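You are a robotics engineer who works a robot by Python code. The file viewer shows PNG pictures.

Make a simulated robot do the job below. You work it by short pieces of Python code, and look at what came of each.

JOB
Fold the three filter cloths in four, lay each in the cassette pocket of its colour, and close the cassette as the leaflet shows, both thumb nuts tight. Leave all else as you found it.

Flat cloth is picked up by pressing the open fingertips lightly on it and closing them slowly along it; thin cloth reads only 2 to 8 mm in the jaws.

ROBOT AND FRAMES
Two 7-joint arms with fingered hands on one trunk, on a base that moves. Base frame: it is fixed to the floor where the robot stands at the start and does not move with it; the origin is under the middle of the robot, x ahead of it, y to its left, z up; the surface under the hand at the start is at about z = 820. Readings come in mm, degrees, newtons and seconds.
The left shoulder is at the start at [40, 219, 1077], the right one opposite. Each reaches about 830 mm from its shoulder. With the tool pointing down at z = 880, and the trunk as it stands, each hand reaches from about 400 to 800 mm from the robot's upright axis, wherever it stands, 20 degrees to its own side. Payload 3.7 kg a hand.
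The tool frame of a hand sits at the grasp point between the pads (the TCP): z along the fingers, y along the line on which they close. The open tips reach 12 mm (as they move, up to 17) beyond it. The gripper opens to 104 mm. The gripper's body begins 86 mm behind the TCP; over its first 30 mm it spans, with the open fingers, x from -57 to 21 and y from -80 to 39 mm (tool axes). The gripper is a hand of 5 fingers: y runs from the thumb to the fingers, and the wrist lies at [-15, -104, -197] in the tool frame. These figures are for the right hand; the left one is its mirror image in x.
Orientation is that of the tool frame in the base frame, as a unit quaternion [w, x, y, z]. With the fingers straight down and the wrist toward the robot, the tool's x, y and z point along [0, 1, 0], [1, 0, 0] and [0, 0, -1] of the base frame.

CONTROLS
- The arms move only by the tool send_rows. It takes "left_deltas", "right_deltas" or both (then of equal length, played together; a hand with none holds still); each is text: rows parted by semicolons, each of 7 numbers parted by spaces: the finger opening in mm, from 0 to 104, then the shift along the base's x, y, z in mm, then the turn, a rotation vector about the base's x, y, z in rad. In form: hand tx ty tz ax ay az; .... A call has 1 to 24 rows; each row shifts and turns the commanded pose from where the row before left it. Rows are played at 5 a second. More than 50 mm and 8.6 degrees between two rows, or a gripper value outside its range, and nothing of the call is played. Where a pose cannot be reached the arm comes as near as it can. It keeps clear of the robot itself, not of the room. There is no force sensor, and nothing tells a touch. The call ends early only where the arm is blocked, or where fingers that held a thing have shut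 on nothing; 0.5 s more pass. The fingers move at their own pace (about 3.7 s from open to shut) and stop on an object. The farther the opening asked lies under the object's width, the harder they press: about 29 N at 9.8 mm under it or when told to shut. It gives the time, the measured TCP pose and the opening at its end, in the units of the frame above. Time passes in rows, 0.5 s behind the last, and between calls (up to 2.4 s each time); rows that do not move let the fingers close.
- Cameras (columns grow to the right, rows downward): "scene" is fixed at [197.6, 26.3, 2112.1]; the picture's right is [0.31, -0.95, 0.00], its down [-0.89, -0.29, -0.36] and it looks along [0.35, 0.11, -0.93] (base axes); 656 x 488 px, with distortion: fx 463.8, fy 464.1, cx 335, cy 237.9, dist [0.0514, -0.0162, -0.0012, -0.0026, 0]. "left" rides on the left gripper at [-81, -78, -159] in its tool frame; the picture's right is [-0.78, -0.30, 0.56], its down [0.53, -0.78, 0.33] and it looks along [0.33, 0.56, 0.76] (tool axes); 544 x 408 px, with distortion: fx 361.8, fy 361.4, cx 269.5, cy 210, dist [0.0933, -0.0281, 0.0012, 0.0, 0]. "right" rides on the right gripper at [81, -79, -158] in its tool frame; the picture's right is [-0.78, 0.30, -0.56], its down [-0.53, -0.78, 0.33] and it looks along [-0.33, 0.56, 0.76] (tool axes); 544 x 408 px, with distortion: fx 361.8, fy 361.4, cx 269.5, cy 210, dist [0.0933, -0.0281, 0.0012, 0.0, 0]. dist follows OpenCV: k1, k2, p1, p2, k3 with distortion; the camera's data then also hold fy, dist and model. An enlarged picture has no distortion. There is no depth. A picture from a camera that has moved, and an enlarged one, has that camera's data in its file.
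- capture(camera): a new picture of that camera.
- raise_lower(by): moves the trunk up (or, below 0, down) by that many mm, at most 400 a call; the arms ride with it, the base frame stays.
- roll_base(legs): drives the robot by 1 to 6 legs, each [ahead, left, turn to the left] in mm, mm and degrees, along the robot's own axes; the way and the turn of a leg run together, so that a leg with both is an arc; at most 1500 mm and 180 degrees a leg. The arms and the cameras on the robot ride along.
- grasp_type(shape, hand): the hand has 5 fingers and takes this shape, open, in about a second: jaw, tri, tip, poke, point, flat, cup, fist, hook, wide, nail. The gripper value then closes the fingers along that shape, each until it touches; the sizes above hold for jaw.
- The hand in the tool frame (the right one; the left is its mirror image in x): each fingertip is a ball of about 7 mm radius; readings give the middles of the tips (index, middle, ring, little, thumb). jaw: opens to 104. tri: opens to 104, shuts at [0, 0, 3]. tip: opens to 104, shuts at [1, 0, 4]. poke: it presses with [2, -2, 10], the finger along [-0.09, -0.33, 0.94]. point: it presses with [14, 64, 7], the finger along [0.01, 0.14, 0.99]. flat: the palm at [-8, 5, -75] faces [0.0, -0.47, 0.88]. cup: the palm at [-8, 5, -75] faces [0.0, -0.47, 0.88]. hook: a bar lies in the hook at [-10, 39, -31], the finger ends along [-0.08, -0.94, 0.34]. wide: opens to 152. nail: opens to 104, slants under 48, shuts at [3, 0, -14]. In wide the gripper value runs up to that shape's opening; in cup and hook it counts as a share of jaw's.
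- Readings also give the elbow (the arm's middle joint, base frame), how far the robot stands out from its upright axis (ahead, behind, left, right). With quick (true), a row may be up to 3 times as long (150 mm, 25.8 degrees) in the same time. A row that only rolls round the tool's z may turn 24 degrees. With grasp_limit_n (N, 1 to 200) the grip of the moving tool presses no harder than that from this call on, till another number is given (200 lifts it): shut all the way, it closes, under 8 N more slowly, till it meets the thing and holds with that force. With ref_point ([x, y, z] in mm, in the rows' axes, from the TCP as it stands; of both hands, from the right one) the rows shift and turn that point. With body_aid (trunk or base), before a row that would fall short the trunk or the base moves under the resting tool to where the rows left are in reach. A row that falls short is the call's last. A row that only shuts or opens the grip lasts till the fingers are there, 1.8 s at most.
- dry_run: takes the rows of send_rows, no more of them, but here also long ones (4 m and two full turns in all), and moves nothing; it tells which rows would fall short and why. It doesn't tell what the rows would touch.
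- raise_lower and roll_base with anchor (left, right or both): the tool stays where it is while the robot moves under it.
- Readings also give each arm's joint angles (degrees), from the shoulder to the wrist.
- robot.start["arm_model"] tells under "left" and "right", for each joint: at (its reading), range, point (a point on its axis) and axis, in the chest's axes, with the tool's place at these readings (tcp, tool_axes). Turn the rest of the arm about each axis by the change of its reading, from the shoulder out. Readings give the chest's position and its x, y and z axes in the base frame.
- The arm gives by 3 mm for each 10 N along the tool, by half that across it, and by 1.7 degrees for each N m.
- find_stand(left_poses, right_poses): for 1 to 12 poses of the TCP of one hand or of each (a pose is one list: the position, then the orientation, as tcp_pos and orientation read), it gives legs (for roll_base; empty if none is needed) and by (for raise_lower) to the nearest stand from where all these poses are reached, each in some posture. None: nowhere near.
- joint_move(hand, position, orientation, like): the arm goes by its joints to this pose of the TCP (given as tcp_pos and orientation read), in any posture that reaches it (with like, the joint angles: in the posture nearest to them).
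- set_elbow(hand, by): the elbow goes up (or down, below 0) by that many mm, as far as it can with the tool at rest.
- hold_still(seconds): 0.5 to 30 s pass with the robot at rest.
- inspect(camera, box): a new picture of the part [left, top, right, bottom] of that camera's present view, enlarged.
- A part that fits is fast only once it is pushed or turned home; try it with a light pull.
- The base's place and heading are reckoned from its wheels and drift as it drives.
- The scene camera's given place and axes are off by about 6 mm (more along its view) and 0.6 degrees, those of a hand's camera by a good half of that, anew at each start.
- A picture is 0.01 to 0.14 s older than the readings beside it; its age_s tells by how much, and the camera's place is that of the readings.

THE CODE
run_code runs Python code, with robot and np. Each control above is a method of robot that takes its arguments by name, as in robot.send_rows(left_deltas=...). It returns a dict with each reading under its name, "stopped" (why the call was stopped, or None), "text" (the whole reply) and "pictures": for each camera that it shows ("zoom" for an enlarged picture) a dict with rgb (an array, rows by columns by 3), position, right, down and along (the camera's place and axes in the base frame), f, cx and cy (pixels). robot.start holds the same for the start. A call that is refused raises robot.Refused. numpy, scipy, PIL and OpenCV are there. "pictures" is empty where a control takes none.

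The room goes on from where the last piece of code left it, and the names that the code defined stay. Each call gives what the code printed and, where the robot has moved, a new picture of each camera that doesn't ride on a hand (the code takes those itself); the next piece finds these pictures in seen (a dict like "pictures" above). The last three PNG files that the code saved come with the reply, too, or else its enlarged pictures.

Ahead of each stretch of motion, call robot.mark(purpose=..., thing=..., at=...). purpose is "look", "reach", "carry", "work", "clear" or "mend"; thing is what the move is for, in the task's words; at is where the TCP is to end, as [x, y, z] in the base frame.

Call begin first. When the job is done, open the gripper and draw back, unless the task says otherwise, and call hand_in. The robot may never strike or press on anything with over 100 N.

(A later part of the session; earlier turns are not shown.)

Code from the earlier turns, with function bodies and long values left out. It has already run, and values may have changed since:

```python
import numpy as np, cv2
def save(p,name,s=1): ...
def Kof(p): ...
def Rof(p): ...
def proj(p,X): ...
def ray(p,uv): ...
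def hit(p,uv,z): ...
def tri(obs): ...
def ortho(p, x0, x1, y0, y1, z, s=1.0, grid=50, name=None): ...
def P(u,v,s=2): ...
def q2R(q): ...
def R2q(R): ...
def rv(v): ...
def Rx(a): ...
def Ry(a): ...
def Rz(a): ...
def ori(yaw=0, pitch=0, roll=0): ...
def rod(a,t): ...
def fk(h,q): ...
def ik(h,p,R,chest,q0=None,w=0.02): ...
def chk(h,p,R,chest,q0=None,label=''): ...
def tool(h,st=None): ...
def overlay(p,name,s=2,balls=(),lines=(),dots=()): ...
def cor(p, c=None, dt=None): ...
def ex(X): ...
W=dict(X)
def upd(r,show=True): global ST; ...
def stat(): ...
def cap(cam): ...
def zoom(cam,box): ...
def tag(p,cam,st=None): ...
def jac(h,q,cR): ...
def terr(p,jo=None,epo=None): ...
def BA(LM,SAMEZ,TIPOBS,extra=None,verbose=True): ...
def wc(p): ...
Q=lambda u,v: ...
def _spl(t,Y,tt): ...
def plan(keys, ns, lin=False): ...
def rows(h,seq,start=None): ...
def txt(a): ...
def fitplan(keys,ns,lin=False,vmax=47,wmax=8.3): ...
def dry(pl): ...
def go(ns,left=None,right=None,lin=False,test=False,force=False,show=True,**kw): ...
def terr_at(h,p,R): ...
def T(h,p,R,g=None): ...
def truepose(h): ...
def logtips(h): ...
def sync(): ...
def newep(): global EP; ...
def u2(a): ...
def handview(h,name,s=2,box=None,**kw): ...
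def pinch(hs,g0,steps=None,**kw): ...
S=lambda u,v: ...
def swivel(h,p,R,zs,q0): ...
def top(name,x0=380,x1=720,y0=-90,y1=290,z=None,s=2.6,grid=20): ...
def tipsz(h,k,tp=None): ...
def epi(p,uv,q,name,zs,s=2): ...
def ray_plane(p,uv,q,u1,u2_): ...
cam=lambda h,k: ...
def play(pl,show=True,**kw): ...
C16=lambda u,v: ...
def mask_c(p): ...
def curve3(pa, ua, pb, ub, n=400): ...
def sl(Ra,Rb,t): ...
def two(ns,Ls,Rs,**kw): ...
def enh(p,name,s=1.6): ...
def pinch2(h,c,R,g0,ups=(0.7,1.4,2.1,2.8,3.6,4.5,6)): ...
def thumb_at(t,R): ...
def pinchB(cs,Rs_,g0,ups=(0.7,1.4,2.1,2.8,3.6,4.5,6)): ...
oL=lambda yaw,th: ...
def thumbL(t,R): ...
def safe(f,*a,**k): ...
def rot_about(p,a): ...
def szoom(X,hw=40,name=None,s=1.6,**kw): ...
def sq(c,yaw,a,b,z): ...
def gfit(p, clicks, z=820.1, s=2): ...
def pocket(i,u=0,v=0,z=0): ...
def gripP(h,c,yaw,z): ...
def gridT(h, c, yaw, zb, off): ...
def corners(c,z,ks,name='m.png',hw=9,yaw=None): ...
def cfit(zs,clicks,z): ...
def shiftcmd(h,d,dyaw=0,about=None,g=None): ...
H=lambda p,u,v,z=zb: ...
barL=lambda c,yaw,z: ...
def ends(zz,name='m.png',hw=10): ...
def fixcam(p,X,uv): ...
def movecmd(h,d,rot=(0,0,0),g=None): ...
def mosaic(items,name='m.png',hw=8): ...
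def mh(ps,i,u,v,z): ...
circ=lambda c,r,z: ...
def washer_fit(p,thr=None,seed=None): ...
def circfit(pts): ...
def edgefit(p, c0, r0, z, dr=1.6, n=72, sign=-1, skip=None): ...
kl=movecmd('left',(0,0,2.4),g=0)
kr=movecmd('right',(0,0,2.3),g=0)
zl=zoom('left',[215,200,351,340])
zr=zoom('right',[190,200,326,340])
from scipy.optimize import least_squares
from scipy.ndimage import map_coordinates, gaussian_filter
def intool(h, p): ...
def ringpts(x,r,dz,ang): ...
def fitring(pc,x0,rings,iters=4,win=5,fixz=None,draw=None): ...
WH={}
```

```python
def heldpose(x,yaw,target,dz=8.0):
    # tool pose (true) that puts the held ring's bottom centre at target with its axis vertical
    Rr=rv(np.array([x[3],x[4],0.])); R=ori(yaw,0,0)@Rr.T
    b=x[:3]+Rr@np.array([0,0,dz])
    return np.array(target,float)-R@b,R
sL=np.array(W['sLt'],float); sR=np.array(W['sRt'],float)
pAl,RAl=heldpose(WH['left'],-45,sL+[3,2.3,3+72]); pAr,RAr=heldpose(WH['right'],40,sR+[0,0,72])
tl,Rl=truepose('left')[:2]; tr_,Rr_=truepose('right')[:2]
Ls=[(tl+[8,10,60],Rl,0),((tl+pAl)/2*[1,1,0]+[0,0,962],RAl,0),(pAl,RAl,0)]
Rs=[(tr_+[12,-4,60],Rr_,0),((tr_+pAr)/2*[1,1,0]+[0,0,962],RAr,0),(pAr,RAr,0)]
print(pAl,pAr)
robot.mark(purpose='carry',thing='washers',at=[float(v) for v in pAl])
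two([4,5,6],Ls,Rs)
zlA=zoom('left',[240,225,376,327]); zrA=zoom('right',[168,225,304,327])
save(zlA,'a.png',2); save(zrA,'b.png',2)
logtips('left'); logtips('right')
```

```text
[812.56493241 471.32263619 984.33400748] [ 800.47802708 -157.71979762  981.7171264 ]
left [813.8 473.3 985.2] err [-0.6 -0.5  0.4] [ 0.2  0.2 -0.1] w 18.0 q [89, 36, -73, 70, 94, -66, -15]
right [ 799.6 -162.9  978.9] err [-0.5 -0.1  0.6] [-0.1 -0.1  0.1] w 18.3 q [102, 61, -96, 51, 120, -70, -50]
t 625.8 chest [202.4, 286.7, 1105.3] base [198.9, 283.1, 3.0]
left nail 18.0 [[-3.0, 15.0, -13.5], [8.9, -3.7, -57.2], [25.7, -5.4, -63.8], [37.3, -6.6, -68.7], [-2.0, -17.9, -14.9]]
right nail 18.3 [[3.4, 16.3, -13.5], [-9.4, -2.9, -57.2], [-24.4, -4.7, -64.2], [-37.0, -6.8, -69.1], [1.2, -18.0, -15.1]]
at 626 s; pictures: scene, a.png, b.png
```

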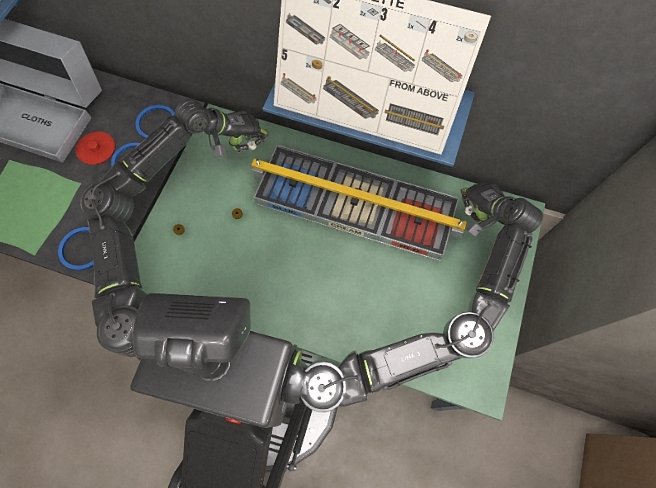

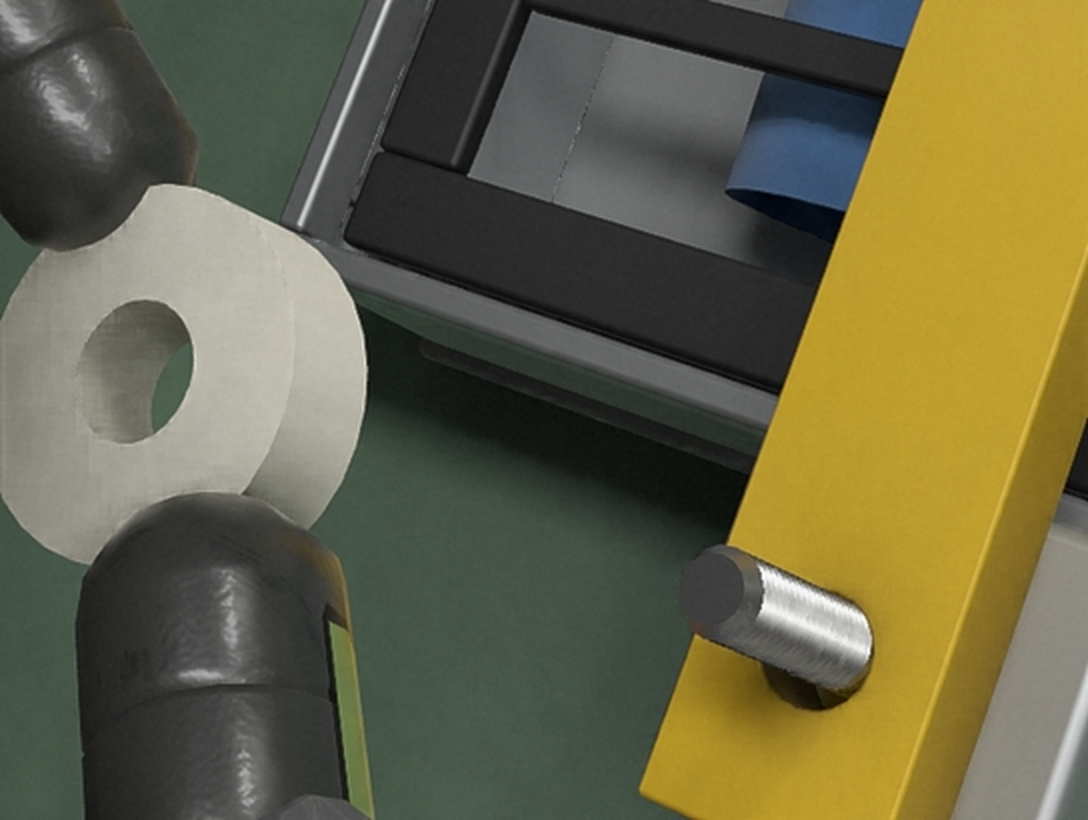

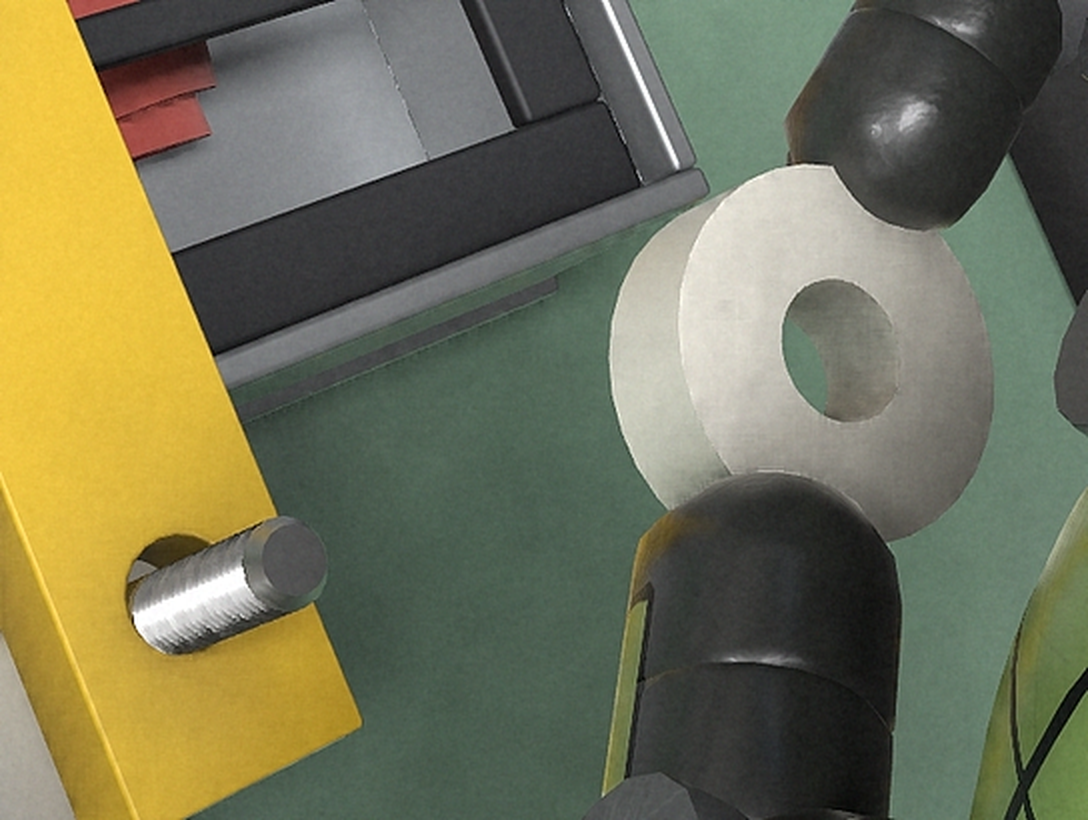

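```python
OBS={'left':[],'right':[]}
def tipfit(pc,uv,z,nm=None):
    c0=hit(pc,uv,z)
    c,r,n=edgefit2(pc,c0,3.1,z)
    X=np.r_[c,z]
    if nm: overlay(pc,nm,s=2,lines=[circ(X[:2],r,z),circ(X[:2],4,z-1)])
    return np.array(proj(pc,X[None]))[0],r,n
def edgefit2(p,c0,r0,z,dr=0.55,n=48):
    g=gaussian_filter(p['rgb'].astype(float),(0.6,0.6,0))
    for it in range(2):
        pts=[]; rs=np.linspace(r0-dr,r0+dr,23)
        for a in np.linspace(0,2*np.pi,n,endpoint=False):
            X=np.c_[c0[0]+rs*np.cos(a),c0[1]+rs*np.sin(a),np.full(len(rs),z)]
            uv=np.array(proj(p,X)); v=np.array([map_coordinates(g[:,:,c],[uv[:,1],uv[:,0]],order=1) for c in range(3)])
            d=np.linalg.norm(np.gradient(v,axis=1),axis=0); k=np.argmax(d)
            if 0<k<len(rs)-1: pts.append(X[k])
        pts=np.array(pts)
        for i in range(3):
            c,r=circfit(pts); e=np.abs(np.linalg.norm(pts[:,:2]-c,axis=1)-r); pts=pts[e<max(0.08,3*np.median(e))]
        c0=c; r0=r
    return c,r,len(pts)
pcl=wc(zlA); pcr=wc(zrA)
uvl,r,n=tipfit(pcl,(712/2,586/2),916.5,'a.png'); print(uvl*2,r,n,hit(pcl,uvl,916.5))
uvr,r,n=tipfit(pcr,(295/2,557/2),913.5,'b.png'); print(uvr*2,r,n,hit(pcr,uvr,913.5))
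OBS['left'].append((pcl,uvl)); OBS['right'].append((pcr,uvr))
print(truepose('left')[0],truepose('right')[0])
```

```text
[710.07861695 587.96463577] 2.9936024300533965 36 [809.81715469 468.78139341 916.5       ]
[294.46660967 558.46755239] 3.039011266713674 36 [ 801.75303133 -155.54705456  913.5       ]
[811.91767406 470.90463969 984.72925879] [ 800.15723547 -157.6395018   982.41361994]
at 626 s; pictures: a.png, b.png
```

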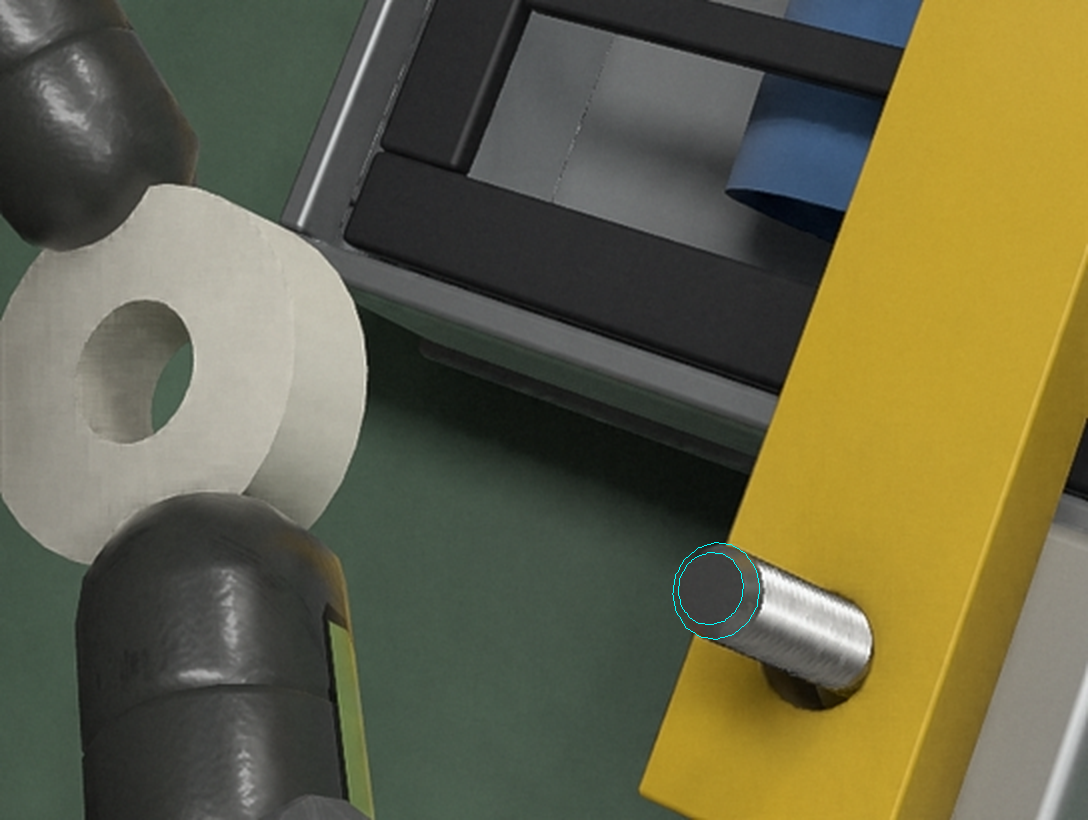

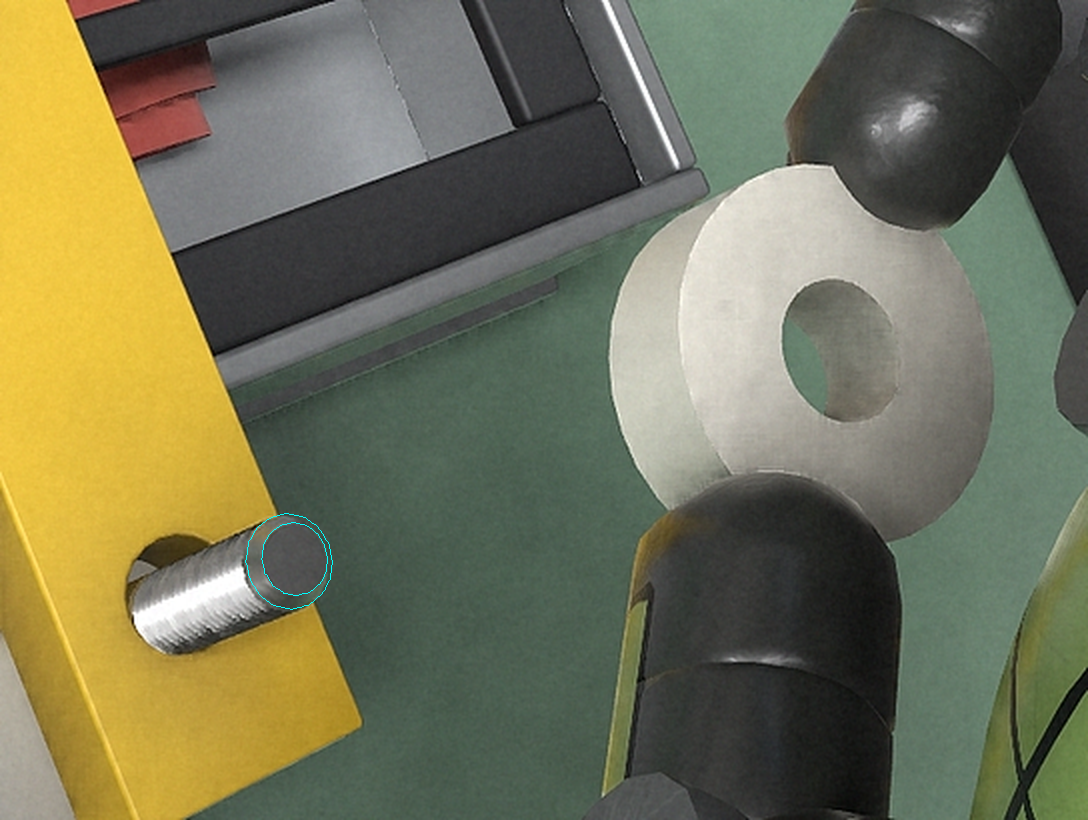

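```python
SM={'left':np.array([809.8,468.8,916.5]),'right':np.array([801.75,-155.55,913.5])}
pBl,RBl=heldpose(WH['left'],-45,SM['left']+[0,0,24]); pBr,RBr=heldpose(WH['right'],40,SM['right']+[0,0,24])
two([4],[(pBl,RBl,0)],[(pBr,RBr,0)])
zlB=zoom('left',[226,226,332,306]); zrB=zoom('right',[212,222,318,302])
pcl=wc(zlB); pcr=wc(zrB)
for h,pc,nm in(('left',pcl,'a.png'),('right',pcr,'b.png')):
    uv0=np.array(proj(pc,SM[h][None]))[0]
    uv,r,n=tipfit(pc,uv0,SM[h][2],nm); OBS[h].append((pc,uv))
    print(h,uv*2,round(r,2),n,hit(pc,uv,SM[h][2]).round(2),'tri',tri(OBS[h]))
logtips('left'); logtips('right')
```

```text
left [813.1 472.4 936.7] err [-0.9 -0.2 -0. ] [ 0.3  0.2 -0.1] w 18.0 q [84, 36, -74, 72, 91, -62, -15]
right [ 801.5 -162.5  930.3] err [-0.3  0.1 -0.1] [-0.2 -0.1  0.1] w 18.3 q [97, 62, -99, 52, 124, -64, -53]
t 627.2 chest [202.4, 286.8, 1105.5] base [198.9, 283.1, 3.0]
left [647.9575346  585.57631221] 2.96 45 [809.68 468.35 916.5 ] tri (array([810.3, 468.5, 915.5]), array([0.2, 0.2]))
right [288.23465038 599.72263228] 2.96 47 [ 801.58 -155.29  913.5 ] tri (array([ 802.5, -155.5,  912.1]), array([0.1, 0.1]))
left nail 18.0 [[-3.0, 15.0, -13.5], [8.9, -3.7, -57.2], [25.7, -5.4, -63.8], [37.3, -6.6, -68.7], [-2.0, -17.9, -14.9]]
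right nail 18.3 [[3.4, 16.3, -13.5], [-9.4, -2.9, -57.2], [-24.4, -4.7, -64.2], [-37.0, -6.8, -69.1], [1.2, -18.0, -15.1]]
at 627 s; pictures: scene, a.png, b.png
```

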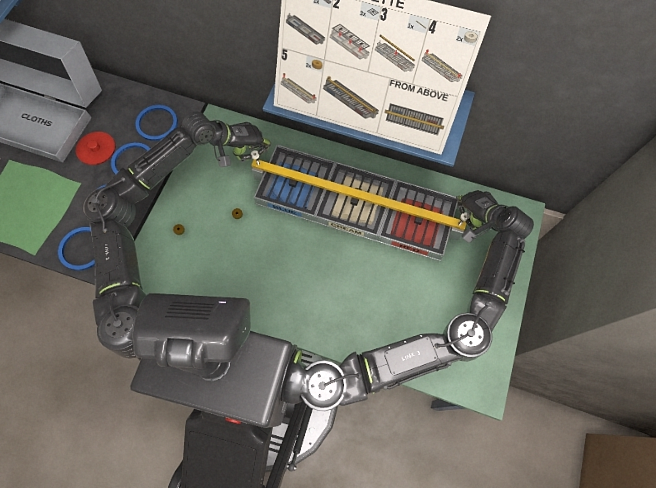

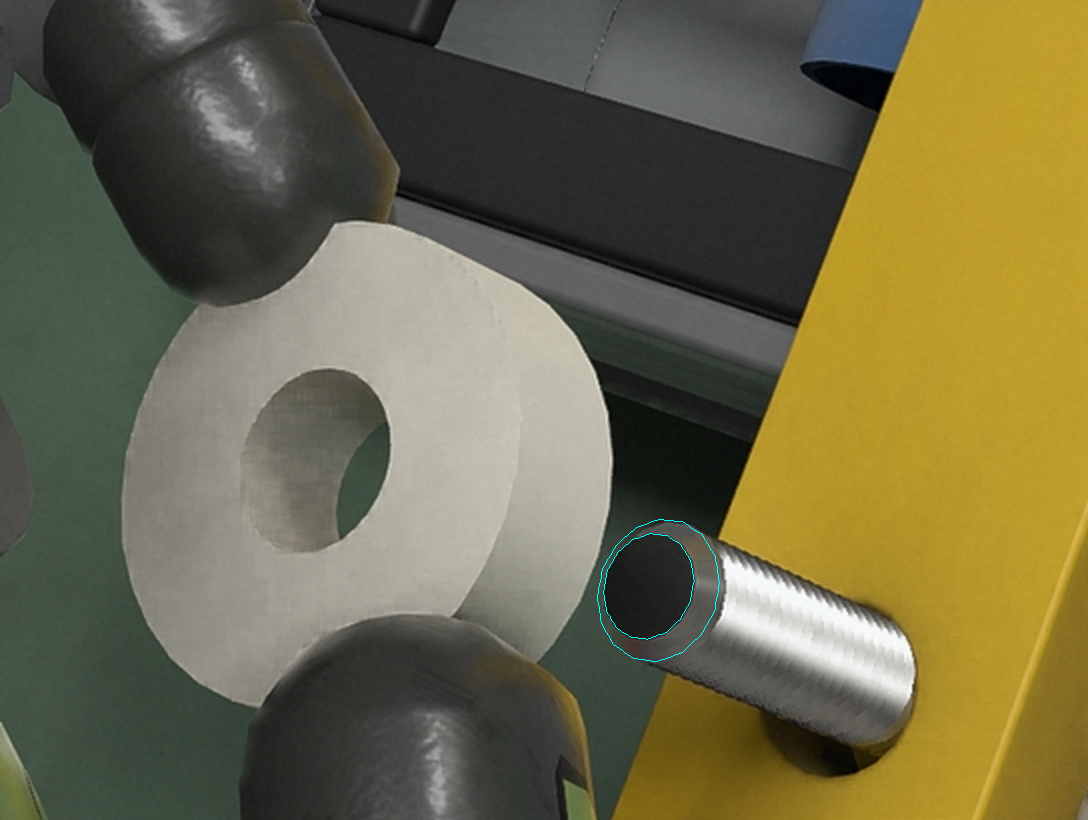

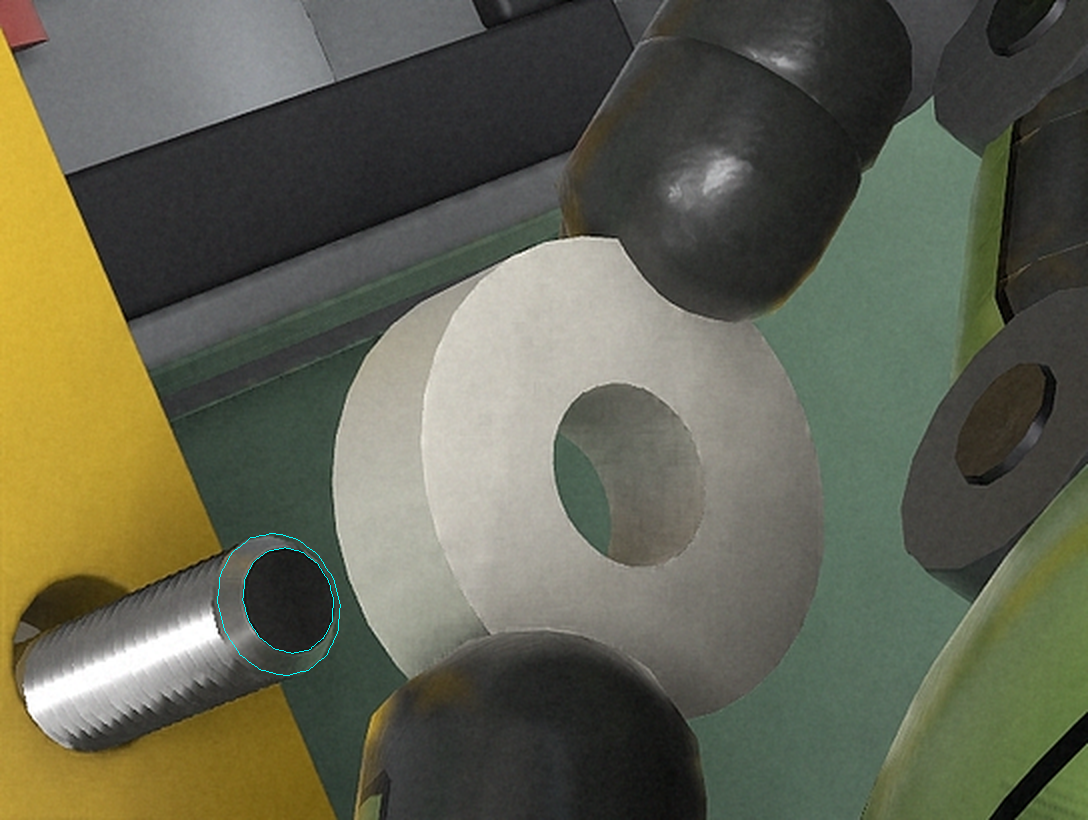

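```python
RG={'left':[(12.2,0,0,360),(4.59,0,0,360),(12.2,8,130,240),(4.59,8,10,70)],'right':[(12.2,0,0,360),(4.59,0,0,360),(12.2,8,-60,50),(4.59,8,110,170)]}
SM={'left':hit(*OBS['left'][-1],915.7),'right':hit(*OBS['right'][-1],912.4)}
OFF={}
for h,p,nm in(('left',zlB,'a.png'),('right',zrB,'b.png')):
    pc=intool(h,p); x,e,n=fitring(pc,WH[h],RG[h],draw=nm,fixz=(WH[h][2],0.3)); 
    tp,tR=truepose(h)[:2]; Rr=rv(np.array([x[3],x[4],0.])); b=tp+tR@(x[:3]+Rr@[0,0,8]); ax=tR@Rr[:,2]
    OFF[h]=SM[h]-b; WH[h]=x
    print(h,x[:3].round(2),np.degrees(x[3:]).round(1),round(e,2),n,'bottom',b.round(2),'axis',np.degrees(ax[:2]).round(1),'stud',SM[h].round(2),'off',OFF[h].round(2))
```

```text
left [ -2.34  -0.27 -12.25] [ 2.6 -0.3] 0.25 155 bottom [808.92 468.84 940.49] axis [-0.4 -0.1] stud [810.22 468.33 915.7 ] off [  1.31  -0.51 -24.79]
right [  1.41   0.5  -12.09] [2.2 0.8] 0.26 161 bottom [ 801.35 -155.86  937.78] axis [ 0.1 -0.1] stud [ 802.31 -155.33  912.4 ] off [  0.96   0.53 -25.38]
at 627 s; pictures: a.png, b.png
```

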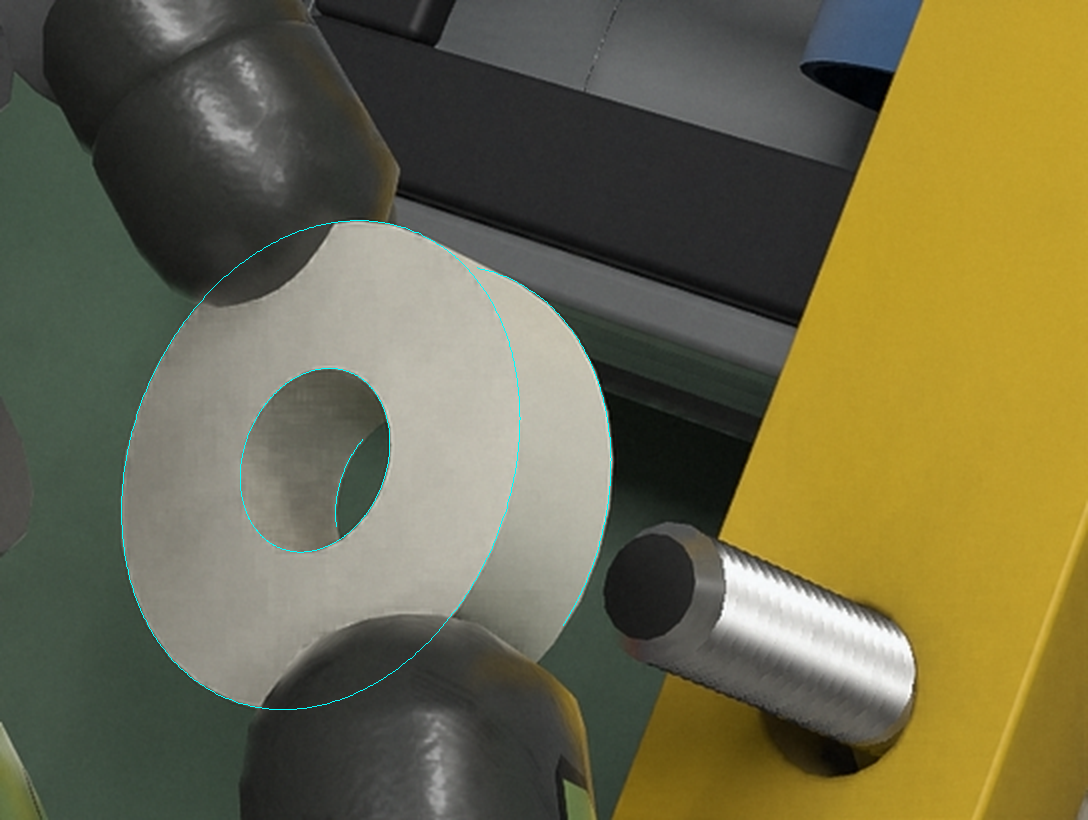

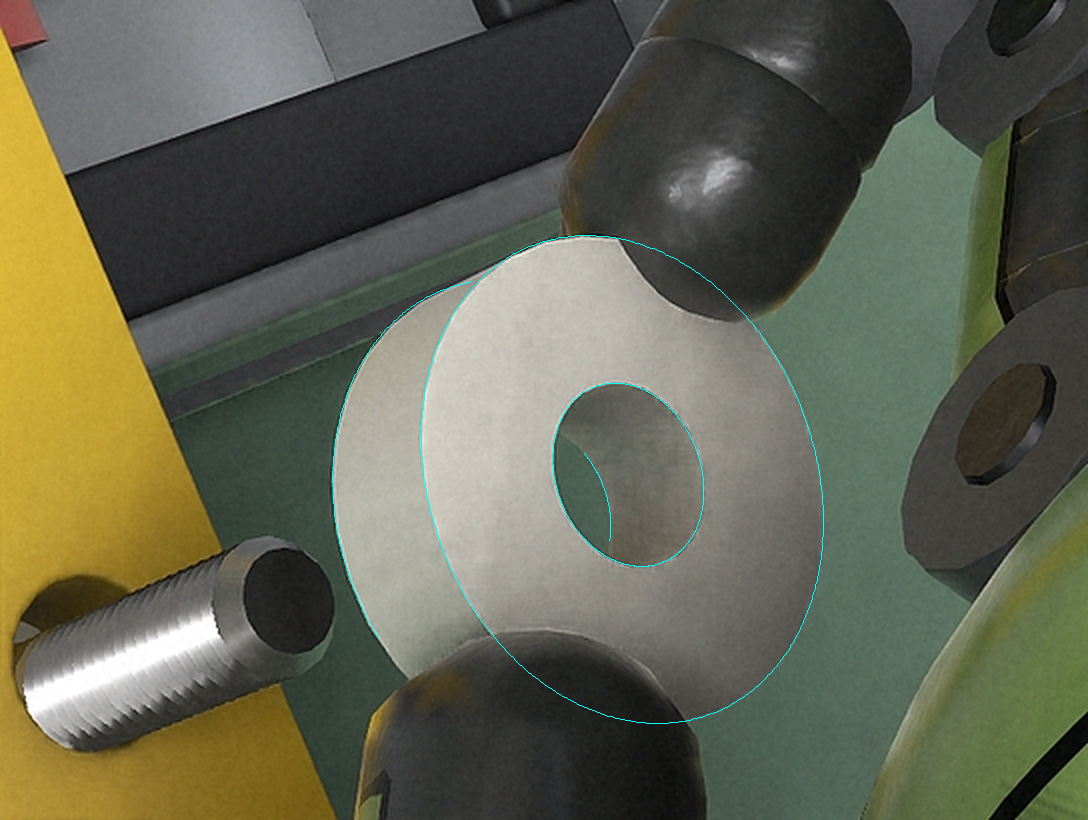

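```python
go([1,3],left=[movecmd('left',OFF['left']*[1,1,0.4]),movecmd('left',OFF['left']+[0,0,1.2])],right=[movecmd('right',OFF['right']*[1,1,0.4]),movecmd('right',OFF['right']+[0,0,1.2])],lin=True)
def washview():
    out={}
    for h,box,nm in(('left',[226,226,332,306],'a.png'),('right',[212,222,318,302],'b.png')):
        p=zoom(h,box); tp,tR=truepose(h)[:2]; x=WH[h]; Rr=rv(np.array([x[3],x[4],0.])); b=tp+tR@(x[:3]+Rr@[0,0,8])
        s=SM[h]; overlay(wc(p),nm,s=2,lines=[circ(s[:2],3,s[2]),circ(s[:2],4,s[2]-1)])
        print(h,'off',(s-b).round(2)); out[h]=p
    return out
wv=washview()
```

```text
left [814.6 472.  912.6] err [-0.7 -0.1 -0.5] [ 0.3  0.2 -0.1] w 18.0 q [81, 36, -74, 72, 90, -60, -16]
right [ 802.7 -162.4  905.9] err [-0.1 -0.3 -0.3] [-0.2 -0.1  0.1] w 18.3 q [94, 62, -98, 52, 124, -62, -55]
t 628.5 chest [202.6, 286.8, 1105.5] base [198.9, 283.1, 3.0]
left off [-0.18 -0.07 -0.71]
right off [-0.38  0.36 -0.9 ]
at 628 s; pictures: scene, a.png, b.png
```

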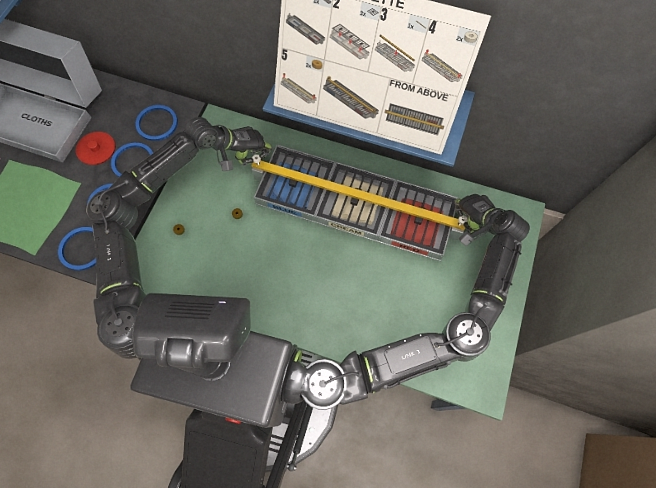

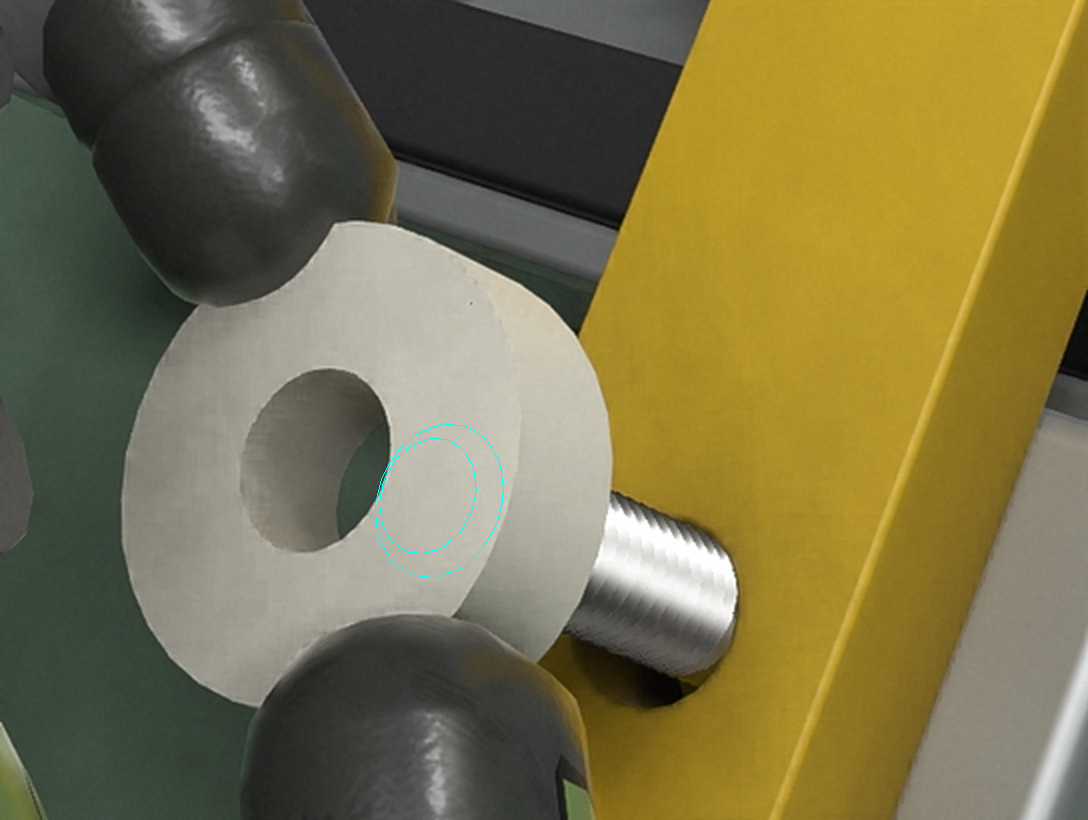

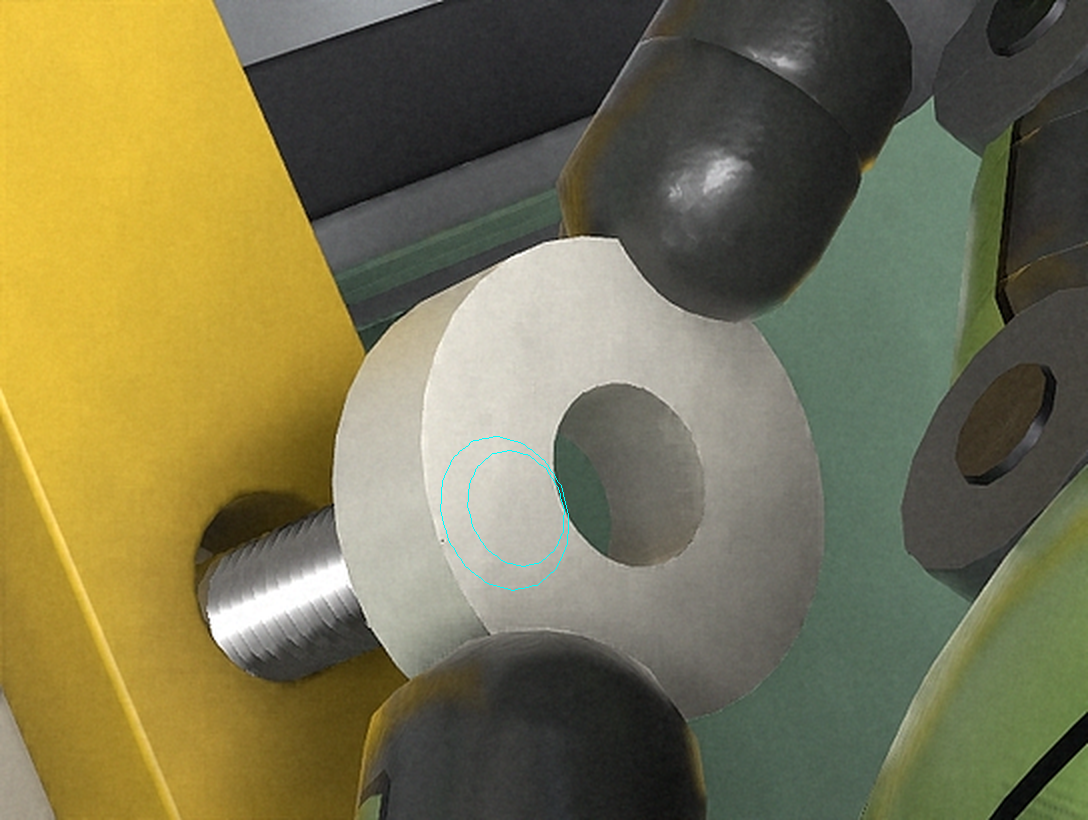

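```python
go([3],left=[movecmd('left',(-0.1,0,-6))],right=[movecmd('right',(-0.3,0.3,-6))],lin=True)
wv=washview()
```

```text
left [814.6 471.7 906.8] err [-0.6 -0.4 -0.3] [ 0.3  0.2 -0.1] w 18.0 q [81, 36, -74, 72, 90, -59, -16]
right [ 802.3 -161.6  899.5] err [-0.2  0.2 -0.7] [-0.2 -0.   0.1] w 18.3 q [93, 62, -98, 52, 124, -61, -55]
t 629.5 chest [202.6, 286.8, 1105.5] base [198.9, 283.1, 3.0]
left off [-0.17  0.24  5.09]
right off [-0.02 -0.45  5.52]
at 630 s; pictures: scene, a.png, b.png
```

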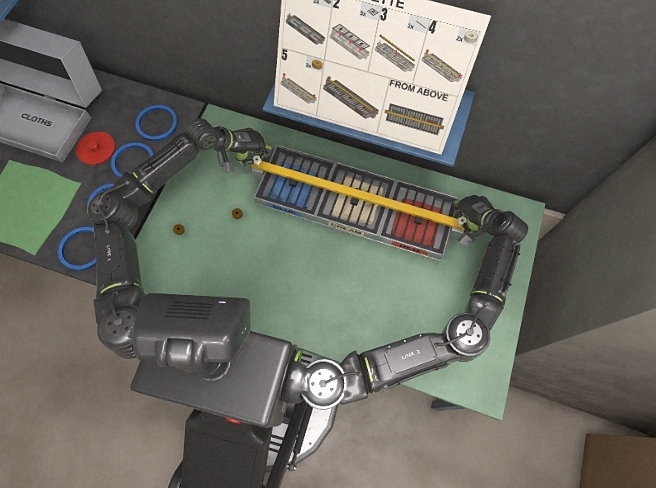

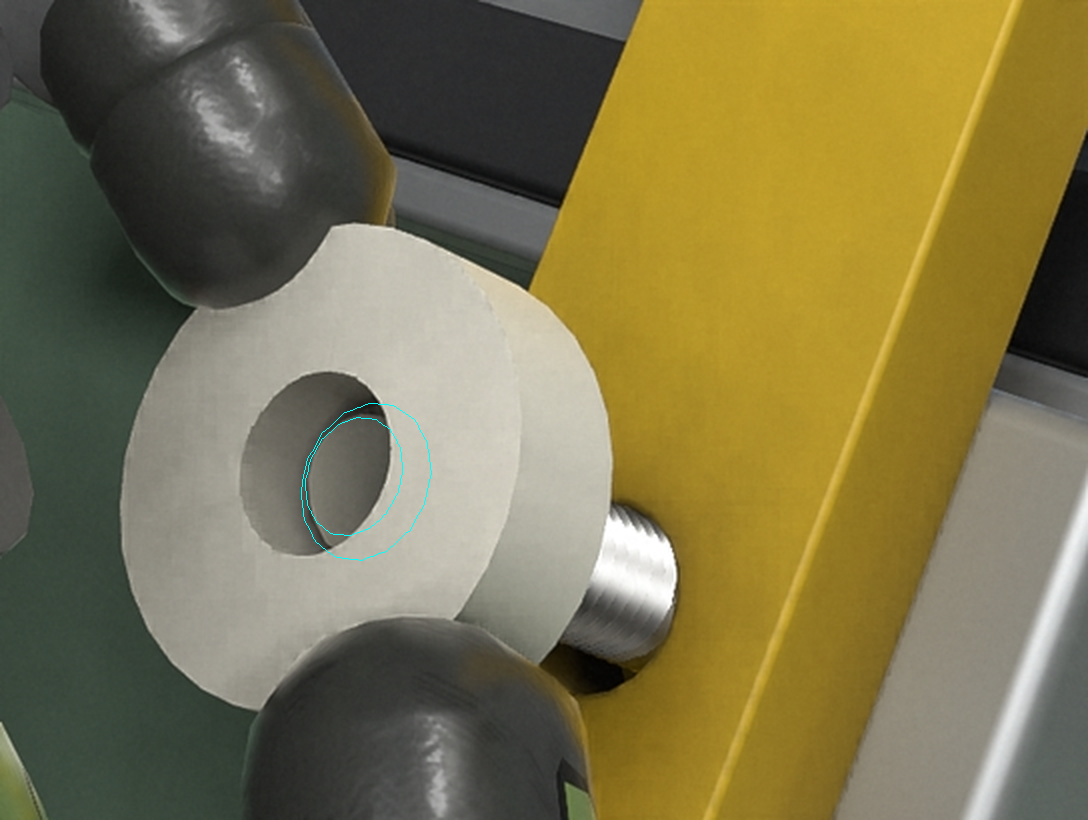

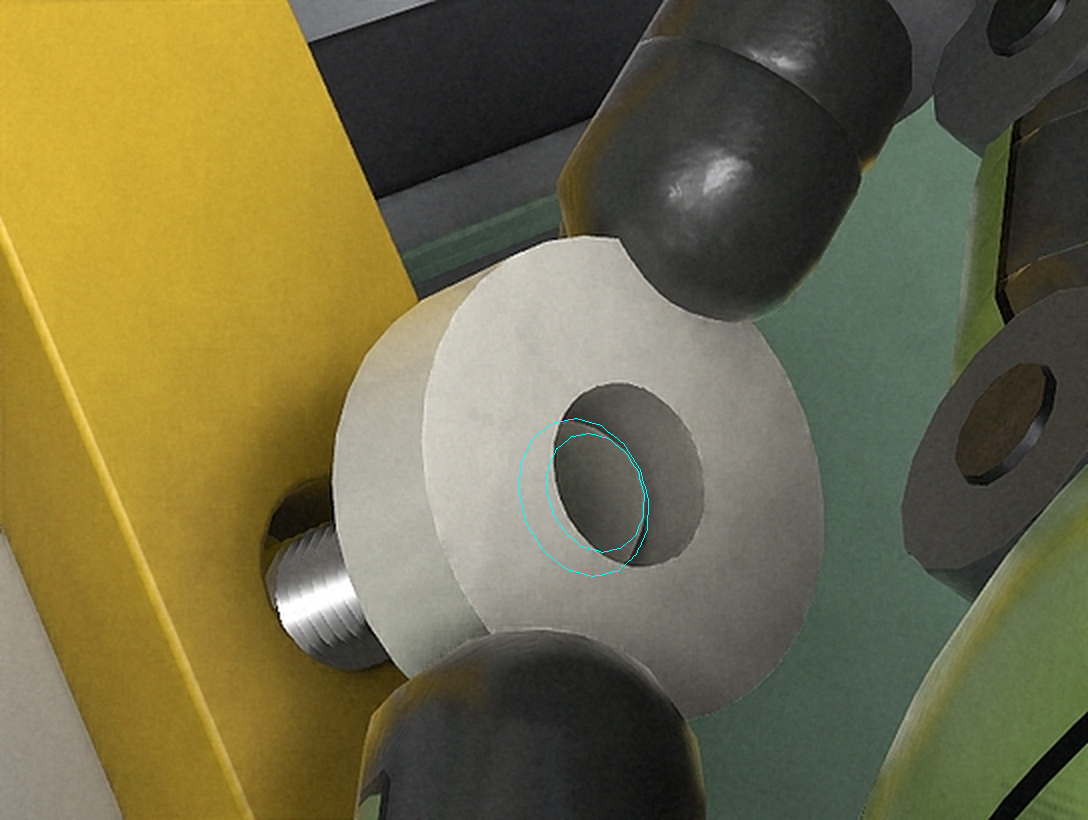

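```python
go([4],left=[movecmd('left',(-0.1,0.2,-16.3))],right=[movecmd('right',(0,0.2,-15.5))],lin=True)
wv=washview()
robot.mark(purpose='clear',thing='washers',at=[812,470,893])
kl=movecmd('left',(0,0,0),g=36); kr=movecmd('right',(0,0,0),g=36)
play({'left':[kl],'right':[kr]})
wv2=washview()
logtips('left'); logtips('right')
```

```text
left [814.7 472.1 889.8] err [-0.4 -0.2 -1. ] [ 0.3  0.2 -0.2] w 18.0 q [79, 36, -74, 72, 89, -57, -17]
right [ 802.4 -161.7  884.3] err [-0.1 -0.1 -0.4] [-0.2 -0.   0.1] w 18.0 q [91, 61, -97, 52, 125, -59, -56]
t 630.8 chest [202.7, 286.4, 1105.5] base [198.9, 283.1, 3.0]
left off [-0.26 -0.14 22.07]
right off [-0.19 -0.4  20.77]
left [814.8 472.4 890.2] err [-0.3  0.1 -0.6] [-0.2  0.2 -0.1] w 36.3 q [79, 36, -74, 72, 90, -57, -17]
right [ 802.3 -161.7  884.6] err [-0.2 -0.1 -0.1] [-0.2 -0.   0.1] w 35.6 q [91, 61, -97, 52, 125, -59, -56]
t 632.1 chest [202.4, 286.8, 1105.5] base [198.9, 283.1, 3.0]
left off [-0.36 -0.47 21.66]
right off [-0.1  -0.4  20.48]
left nail 36.3 [[-2.3, 25.2, -14.1], [9.0, -3.7, -47.8], [24.4, -5.4, -56.9], [36.3, -7.8, -62.2], [-2.4, -25.4, -15.4]]
right nail 35.6 [[0.1, 25.2, -12.9], [-8.7, -4.4, -47.9], [-24.6, -6.7, -57.6], [-36.8, -6.2, -63.7], [0.4, -26.2, -13.9]]
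at 632 s; pictures: scene, a.png, b.png
```

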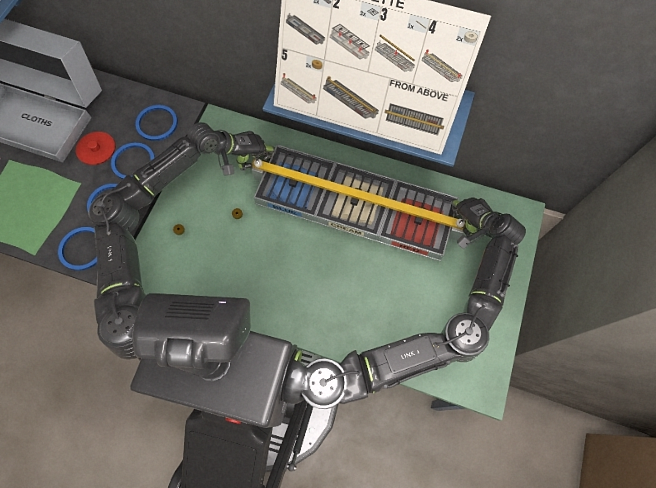

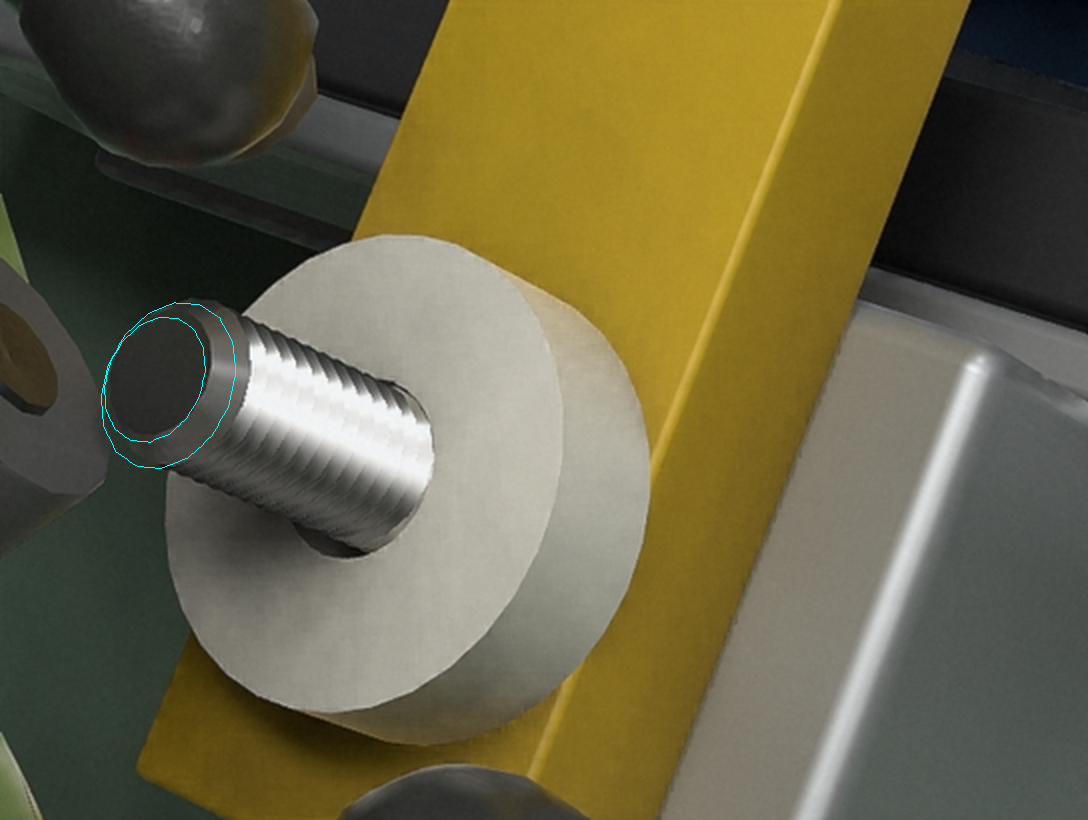

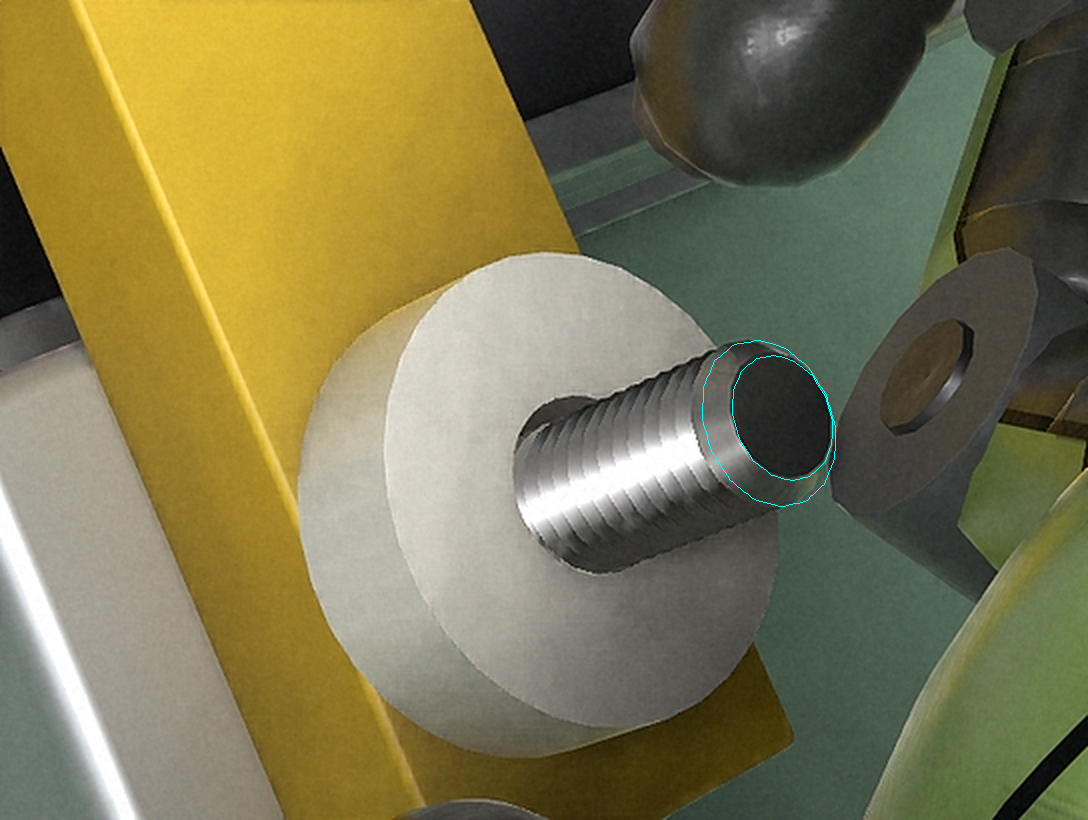

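```python
zz=zoom('scene',[270,45,385,125]); save(zz,'a.png',1.8)
ps=mosaic([np.array([658.6,491.3,827.4]),np.array([556.7,637.6,827.4])],'b.png')
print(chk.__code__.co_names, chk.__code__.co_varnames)
am=robot.start['arm_model']
for h in('left','right'): print(h,[j['range'] for j in am[h]['joints']] if 'joints' in am[h] else am[h])
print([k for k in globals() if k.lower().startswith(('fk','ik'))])
```

```text
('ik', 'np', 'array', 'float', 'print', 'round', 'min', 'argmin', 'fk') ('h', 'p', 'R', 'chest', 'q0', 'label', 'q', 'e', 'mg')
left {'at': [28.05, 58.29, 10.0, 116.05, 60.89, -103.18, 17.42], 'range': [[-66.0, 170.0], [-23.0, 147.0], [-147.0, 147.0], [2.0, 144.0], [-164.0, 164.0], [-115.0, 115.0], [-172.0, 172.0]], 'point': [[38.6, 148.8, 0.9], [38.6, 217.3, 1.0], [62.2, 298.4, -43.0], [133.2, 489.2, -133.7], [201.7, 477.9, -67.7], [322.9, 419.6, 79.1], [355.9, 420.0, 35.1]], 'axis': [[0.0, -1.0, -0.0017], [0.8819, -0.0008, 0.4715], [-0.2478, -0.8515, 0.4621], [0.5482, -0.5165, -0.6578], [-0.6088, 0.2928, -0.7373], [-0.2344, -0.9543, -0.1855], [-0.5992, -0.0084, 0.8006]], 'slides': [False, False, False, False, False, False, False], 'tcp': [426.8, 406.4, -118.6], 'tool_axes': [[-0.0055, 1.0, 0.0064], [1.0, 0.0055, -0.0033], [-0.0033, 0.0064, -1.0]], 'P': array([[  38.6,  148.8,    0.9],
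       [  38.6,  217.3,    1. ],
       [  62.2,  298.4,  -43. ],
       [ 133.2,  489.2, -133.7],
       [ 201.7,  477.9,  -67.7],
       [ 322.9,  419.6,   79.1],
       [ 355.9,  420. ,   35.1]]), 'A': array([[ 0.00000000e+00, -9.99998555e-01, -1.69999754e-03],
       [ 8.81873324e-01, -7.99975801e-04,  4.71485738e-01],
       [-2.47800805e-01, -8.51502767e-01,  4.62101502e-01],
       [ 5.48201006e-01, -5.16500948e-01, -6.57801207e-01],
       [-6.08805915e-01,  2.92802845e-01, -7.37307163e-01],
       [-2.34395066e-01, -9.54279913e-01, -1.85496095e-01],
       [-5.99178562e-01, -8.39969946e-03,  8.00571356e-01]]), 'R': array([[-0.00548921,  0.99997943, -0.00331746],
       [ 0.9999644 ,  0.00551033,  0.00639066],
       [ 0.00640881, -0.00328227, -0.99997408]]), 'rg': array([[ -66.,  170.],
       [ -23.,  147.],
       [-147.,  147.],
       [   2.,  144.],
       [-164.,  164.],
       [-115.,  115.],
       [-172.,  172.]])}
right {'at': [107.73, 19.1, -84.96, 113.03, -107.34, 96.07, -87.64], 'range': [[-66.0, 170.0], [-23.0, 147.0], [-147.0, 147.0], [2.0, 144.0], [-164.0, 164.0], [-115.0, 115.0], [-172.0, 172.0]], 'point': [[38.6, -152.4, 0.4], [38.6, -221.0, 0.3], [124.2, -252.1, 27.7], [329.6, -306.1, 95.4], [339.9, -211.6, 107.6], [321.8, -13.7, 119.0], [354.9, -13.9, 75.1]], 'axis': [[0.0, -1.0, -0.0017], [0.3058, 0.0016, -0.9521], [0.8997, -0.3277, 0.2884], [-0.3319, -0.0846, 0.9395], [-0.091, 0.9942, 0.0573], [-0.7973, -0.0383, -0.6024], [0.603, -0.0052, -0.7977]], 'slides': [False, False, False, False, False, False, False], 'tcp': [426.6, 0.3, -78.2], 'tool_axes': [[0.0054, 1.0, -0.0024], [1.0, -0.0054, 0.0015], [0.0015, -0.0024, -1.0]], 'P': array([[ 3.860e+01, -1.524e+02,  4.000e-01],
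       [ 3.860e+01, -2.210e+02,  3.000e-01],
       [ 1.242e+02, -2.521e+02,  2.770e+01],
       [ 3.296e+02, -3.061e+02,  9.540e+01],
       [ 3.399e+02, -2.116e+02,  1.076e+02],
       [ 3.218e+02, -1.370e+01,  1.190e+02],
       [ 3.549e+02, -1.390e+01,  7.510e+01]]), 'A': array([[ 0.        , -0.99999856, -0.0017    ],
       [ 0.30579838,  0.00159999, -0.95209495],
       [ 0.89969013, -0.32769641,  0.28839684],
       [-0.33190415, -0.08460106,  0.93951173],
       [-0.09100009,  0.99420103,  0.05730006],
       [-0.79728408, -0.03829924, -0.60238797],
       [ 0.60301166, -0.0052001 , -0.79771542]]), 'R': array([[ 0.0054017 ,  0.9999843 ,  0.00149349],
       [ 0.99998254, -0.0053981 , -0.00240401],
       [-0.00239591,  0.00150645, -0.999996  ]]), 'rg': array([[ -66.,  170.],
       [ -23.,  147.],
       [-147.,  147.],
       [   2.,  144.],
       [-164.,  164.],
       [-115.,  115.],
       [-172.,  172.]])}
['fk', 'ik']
at 632 s; pictures: a.png, b.png
```

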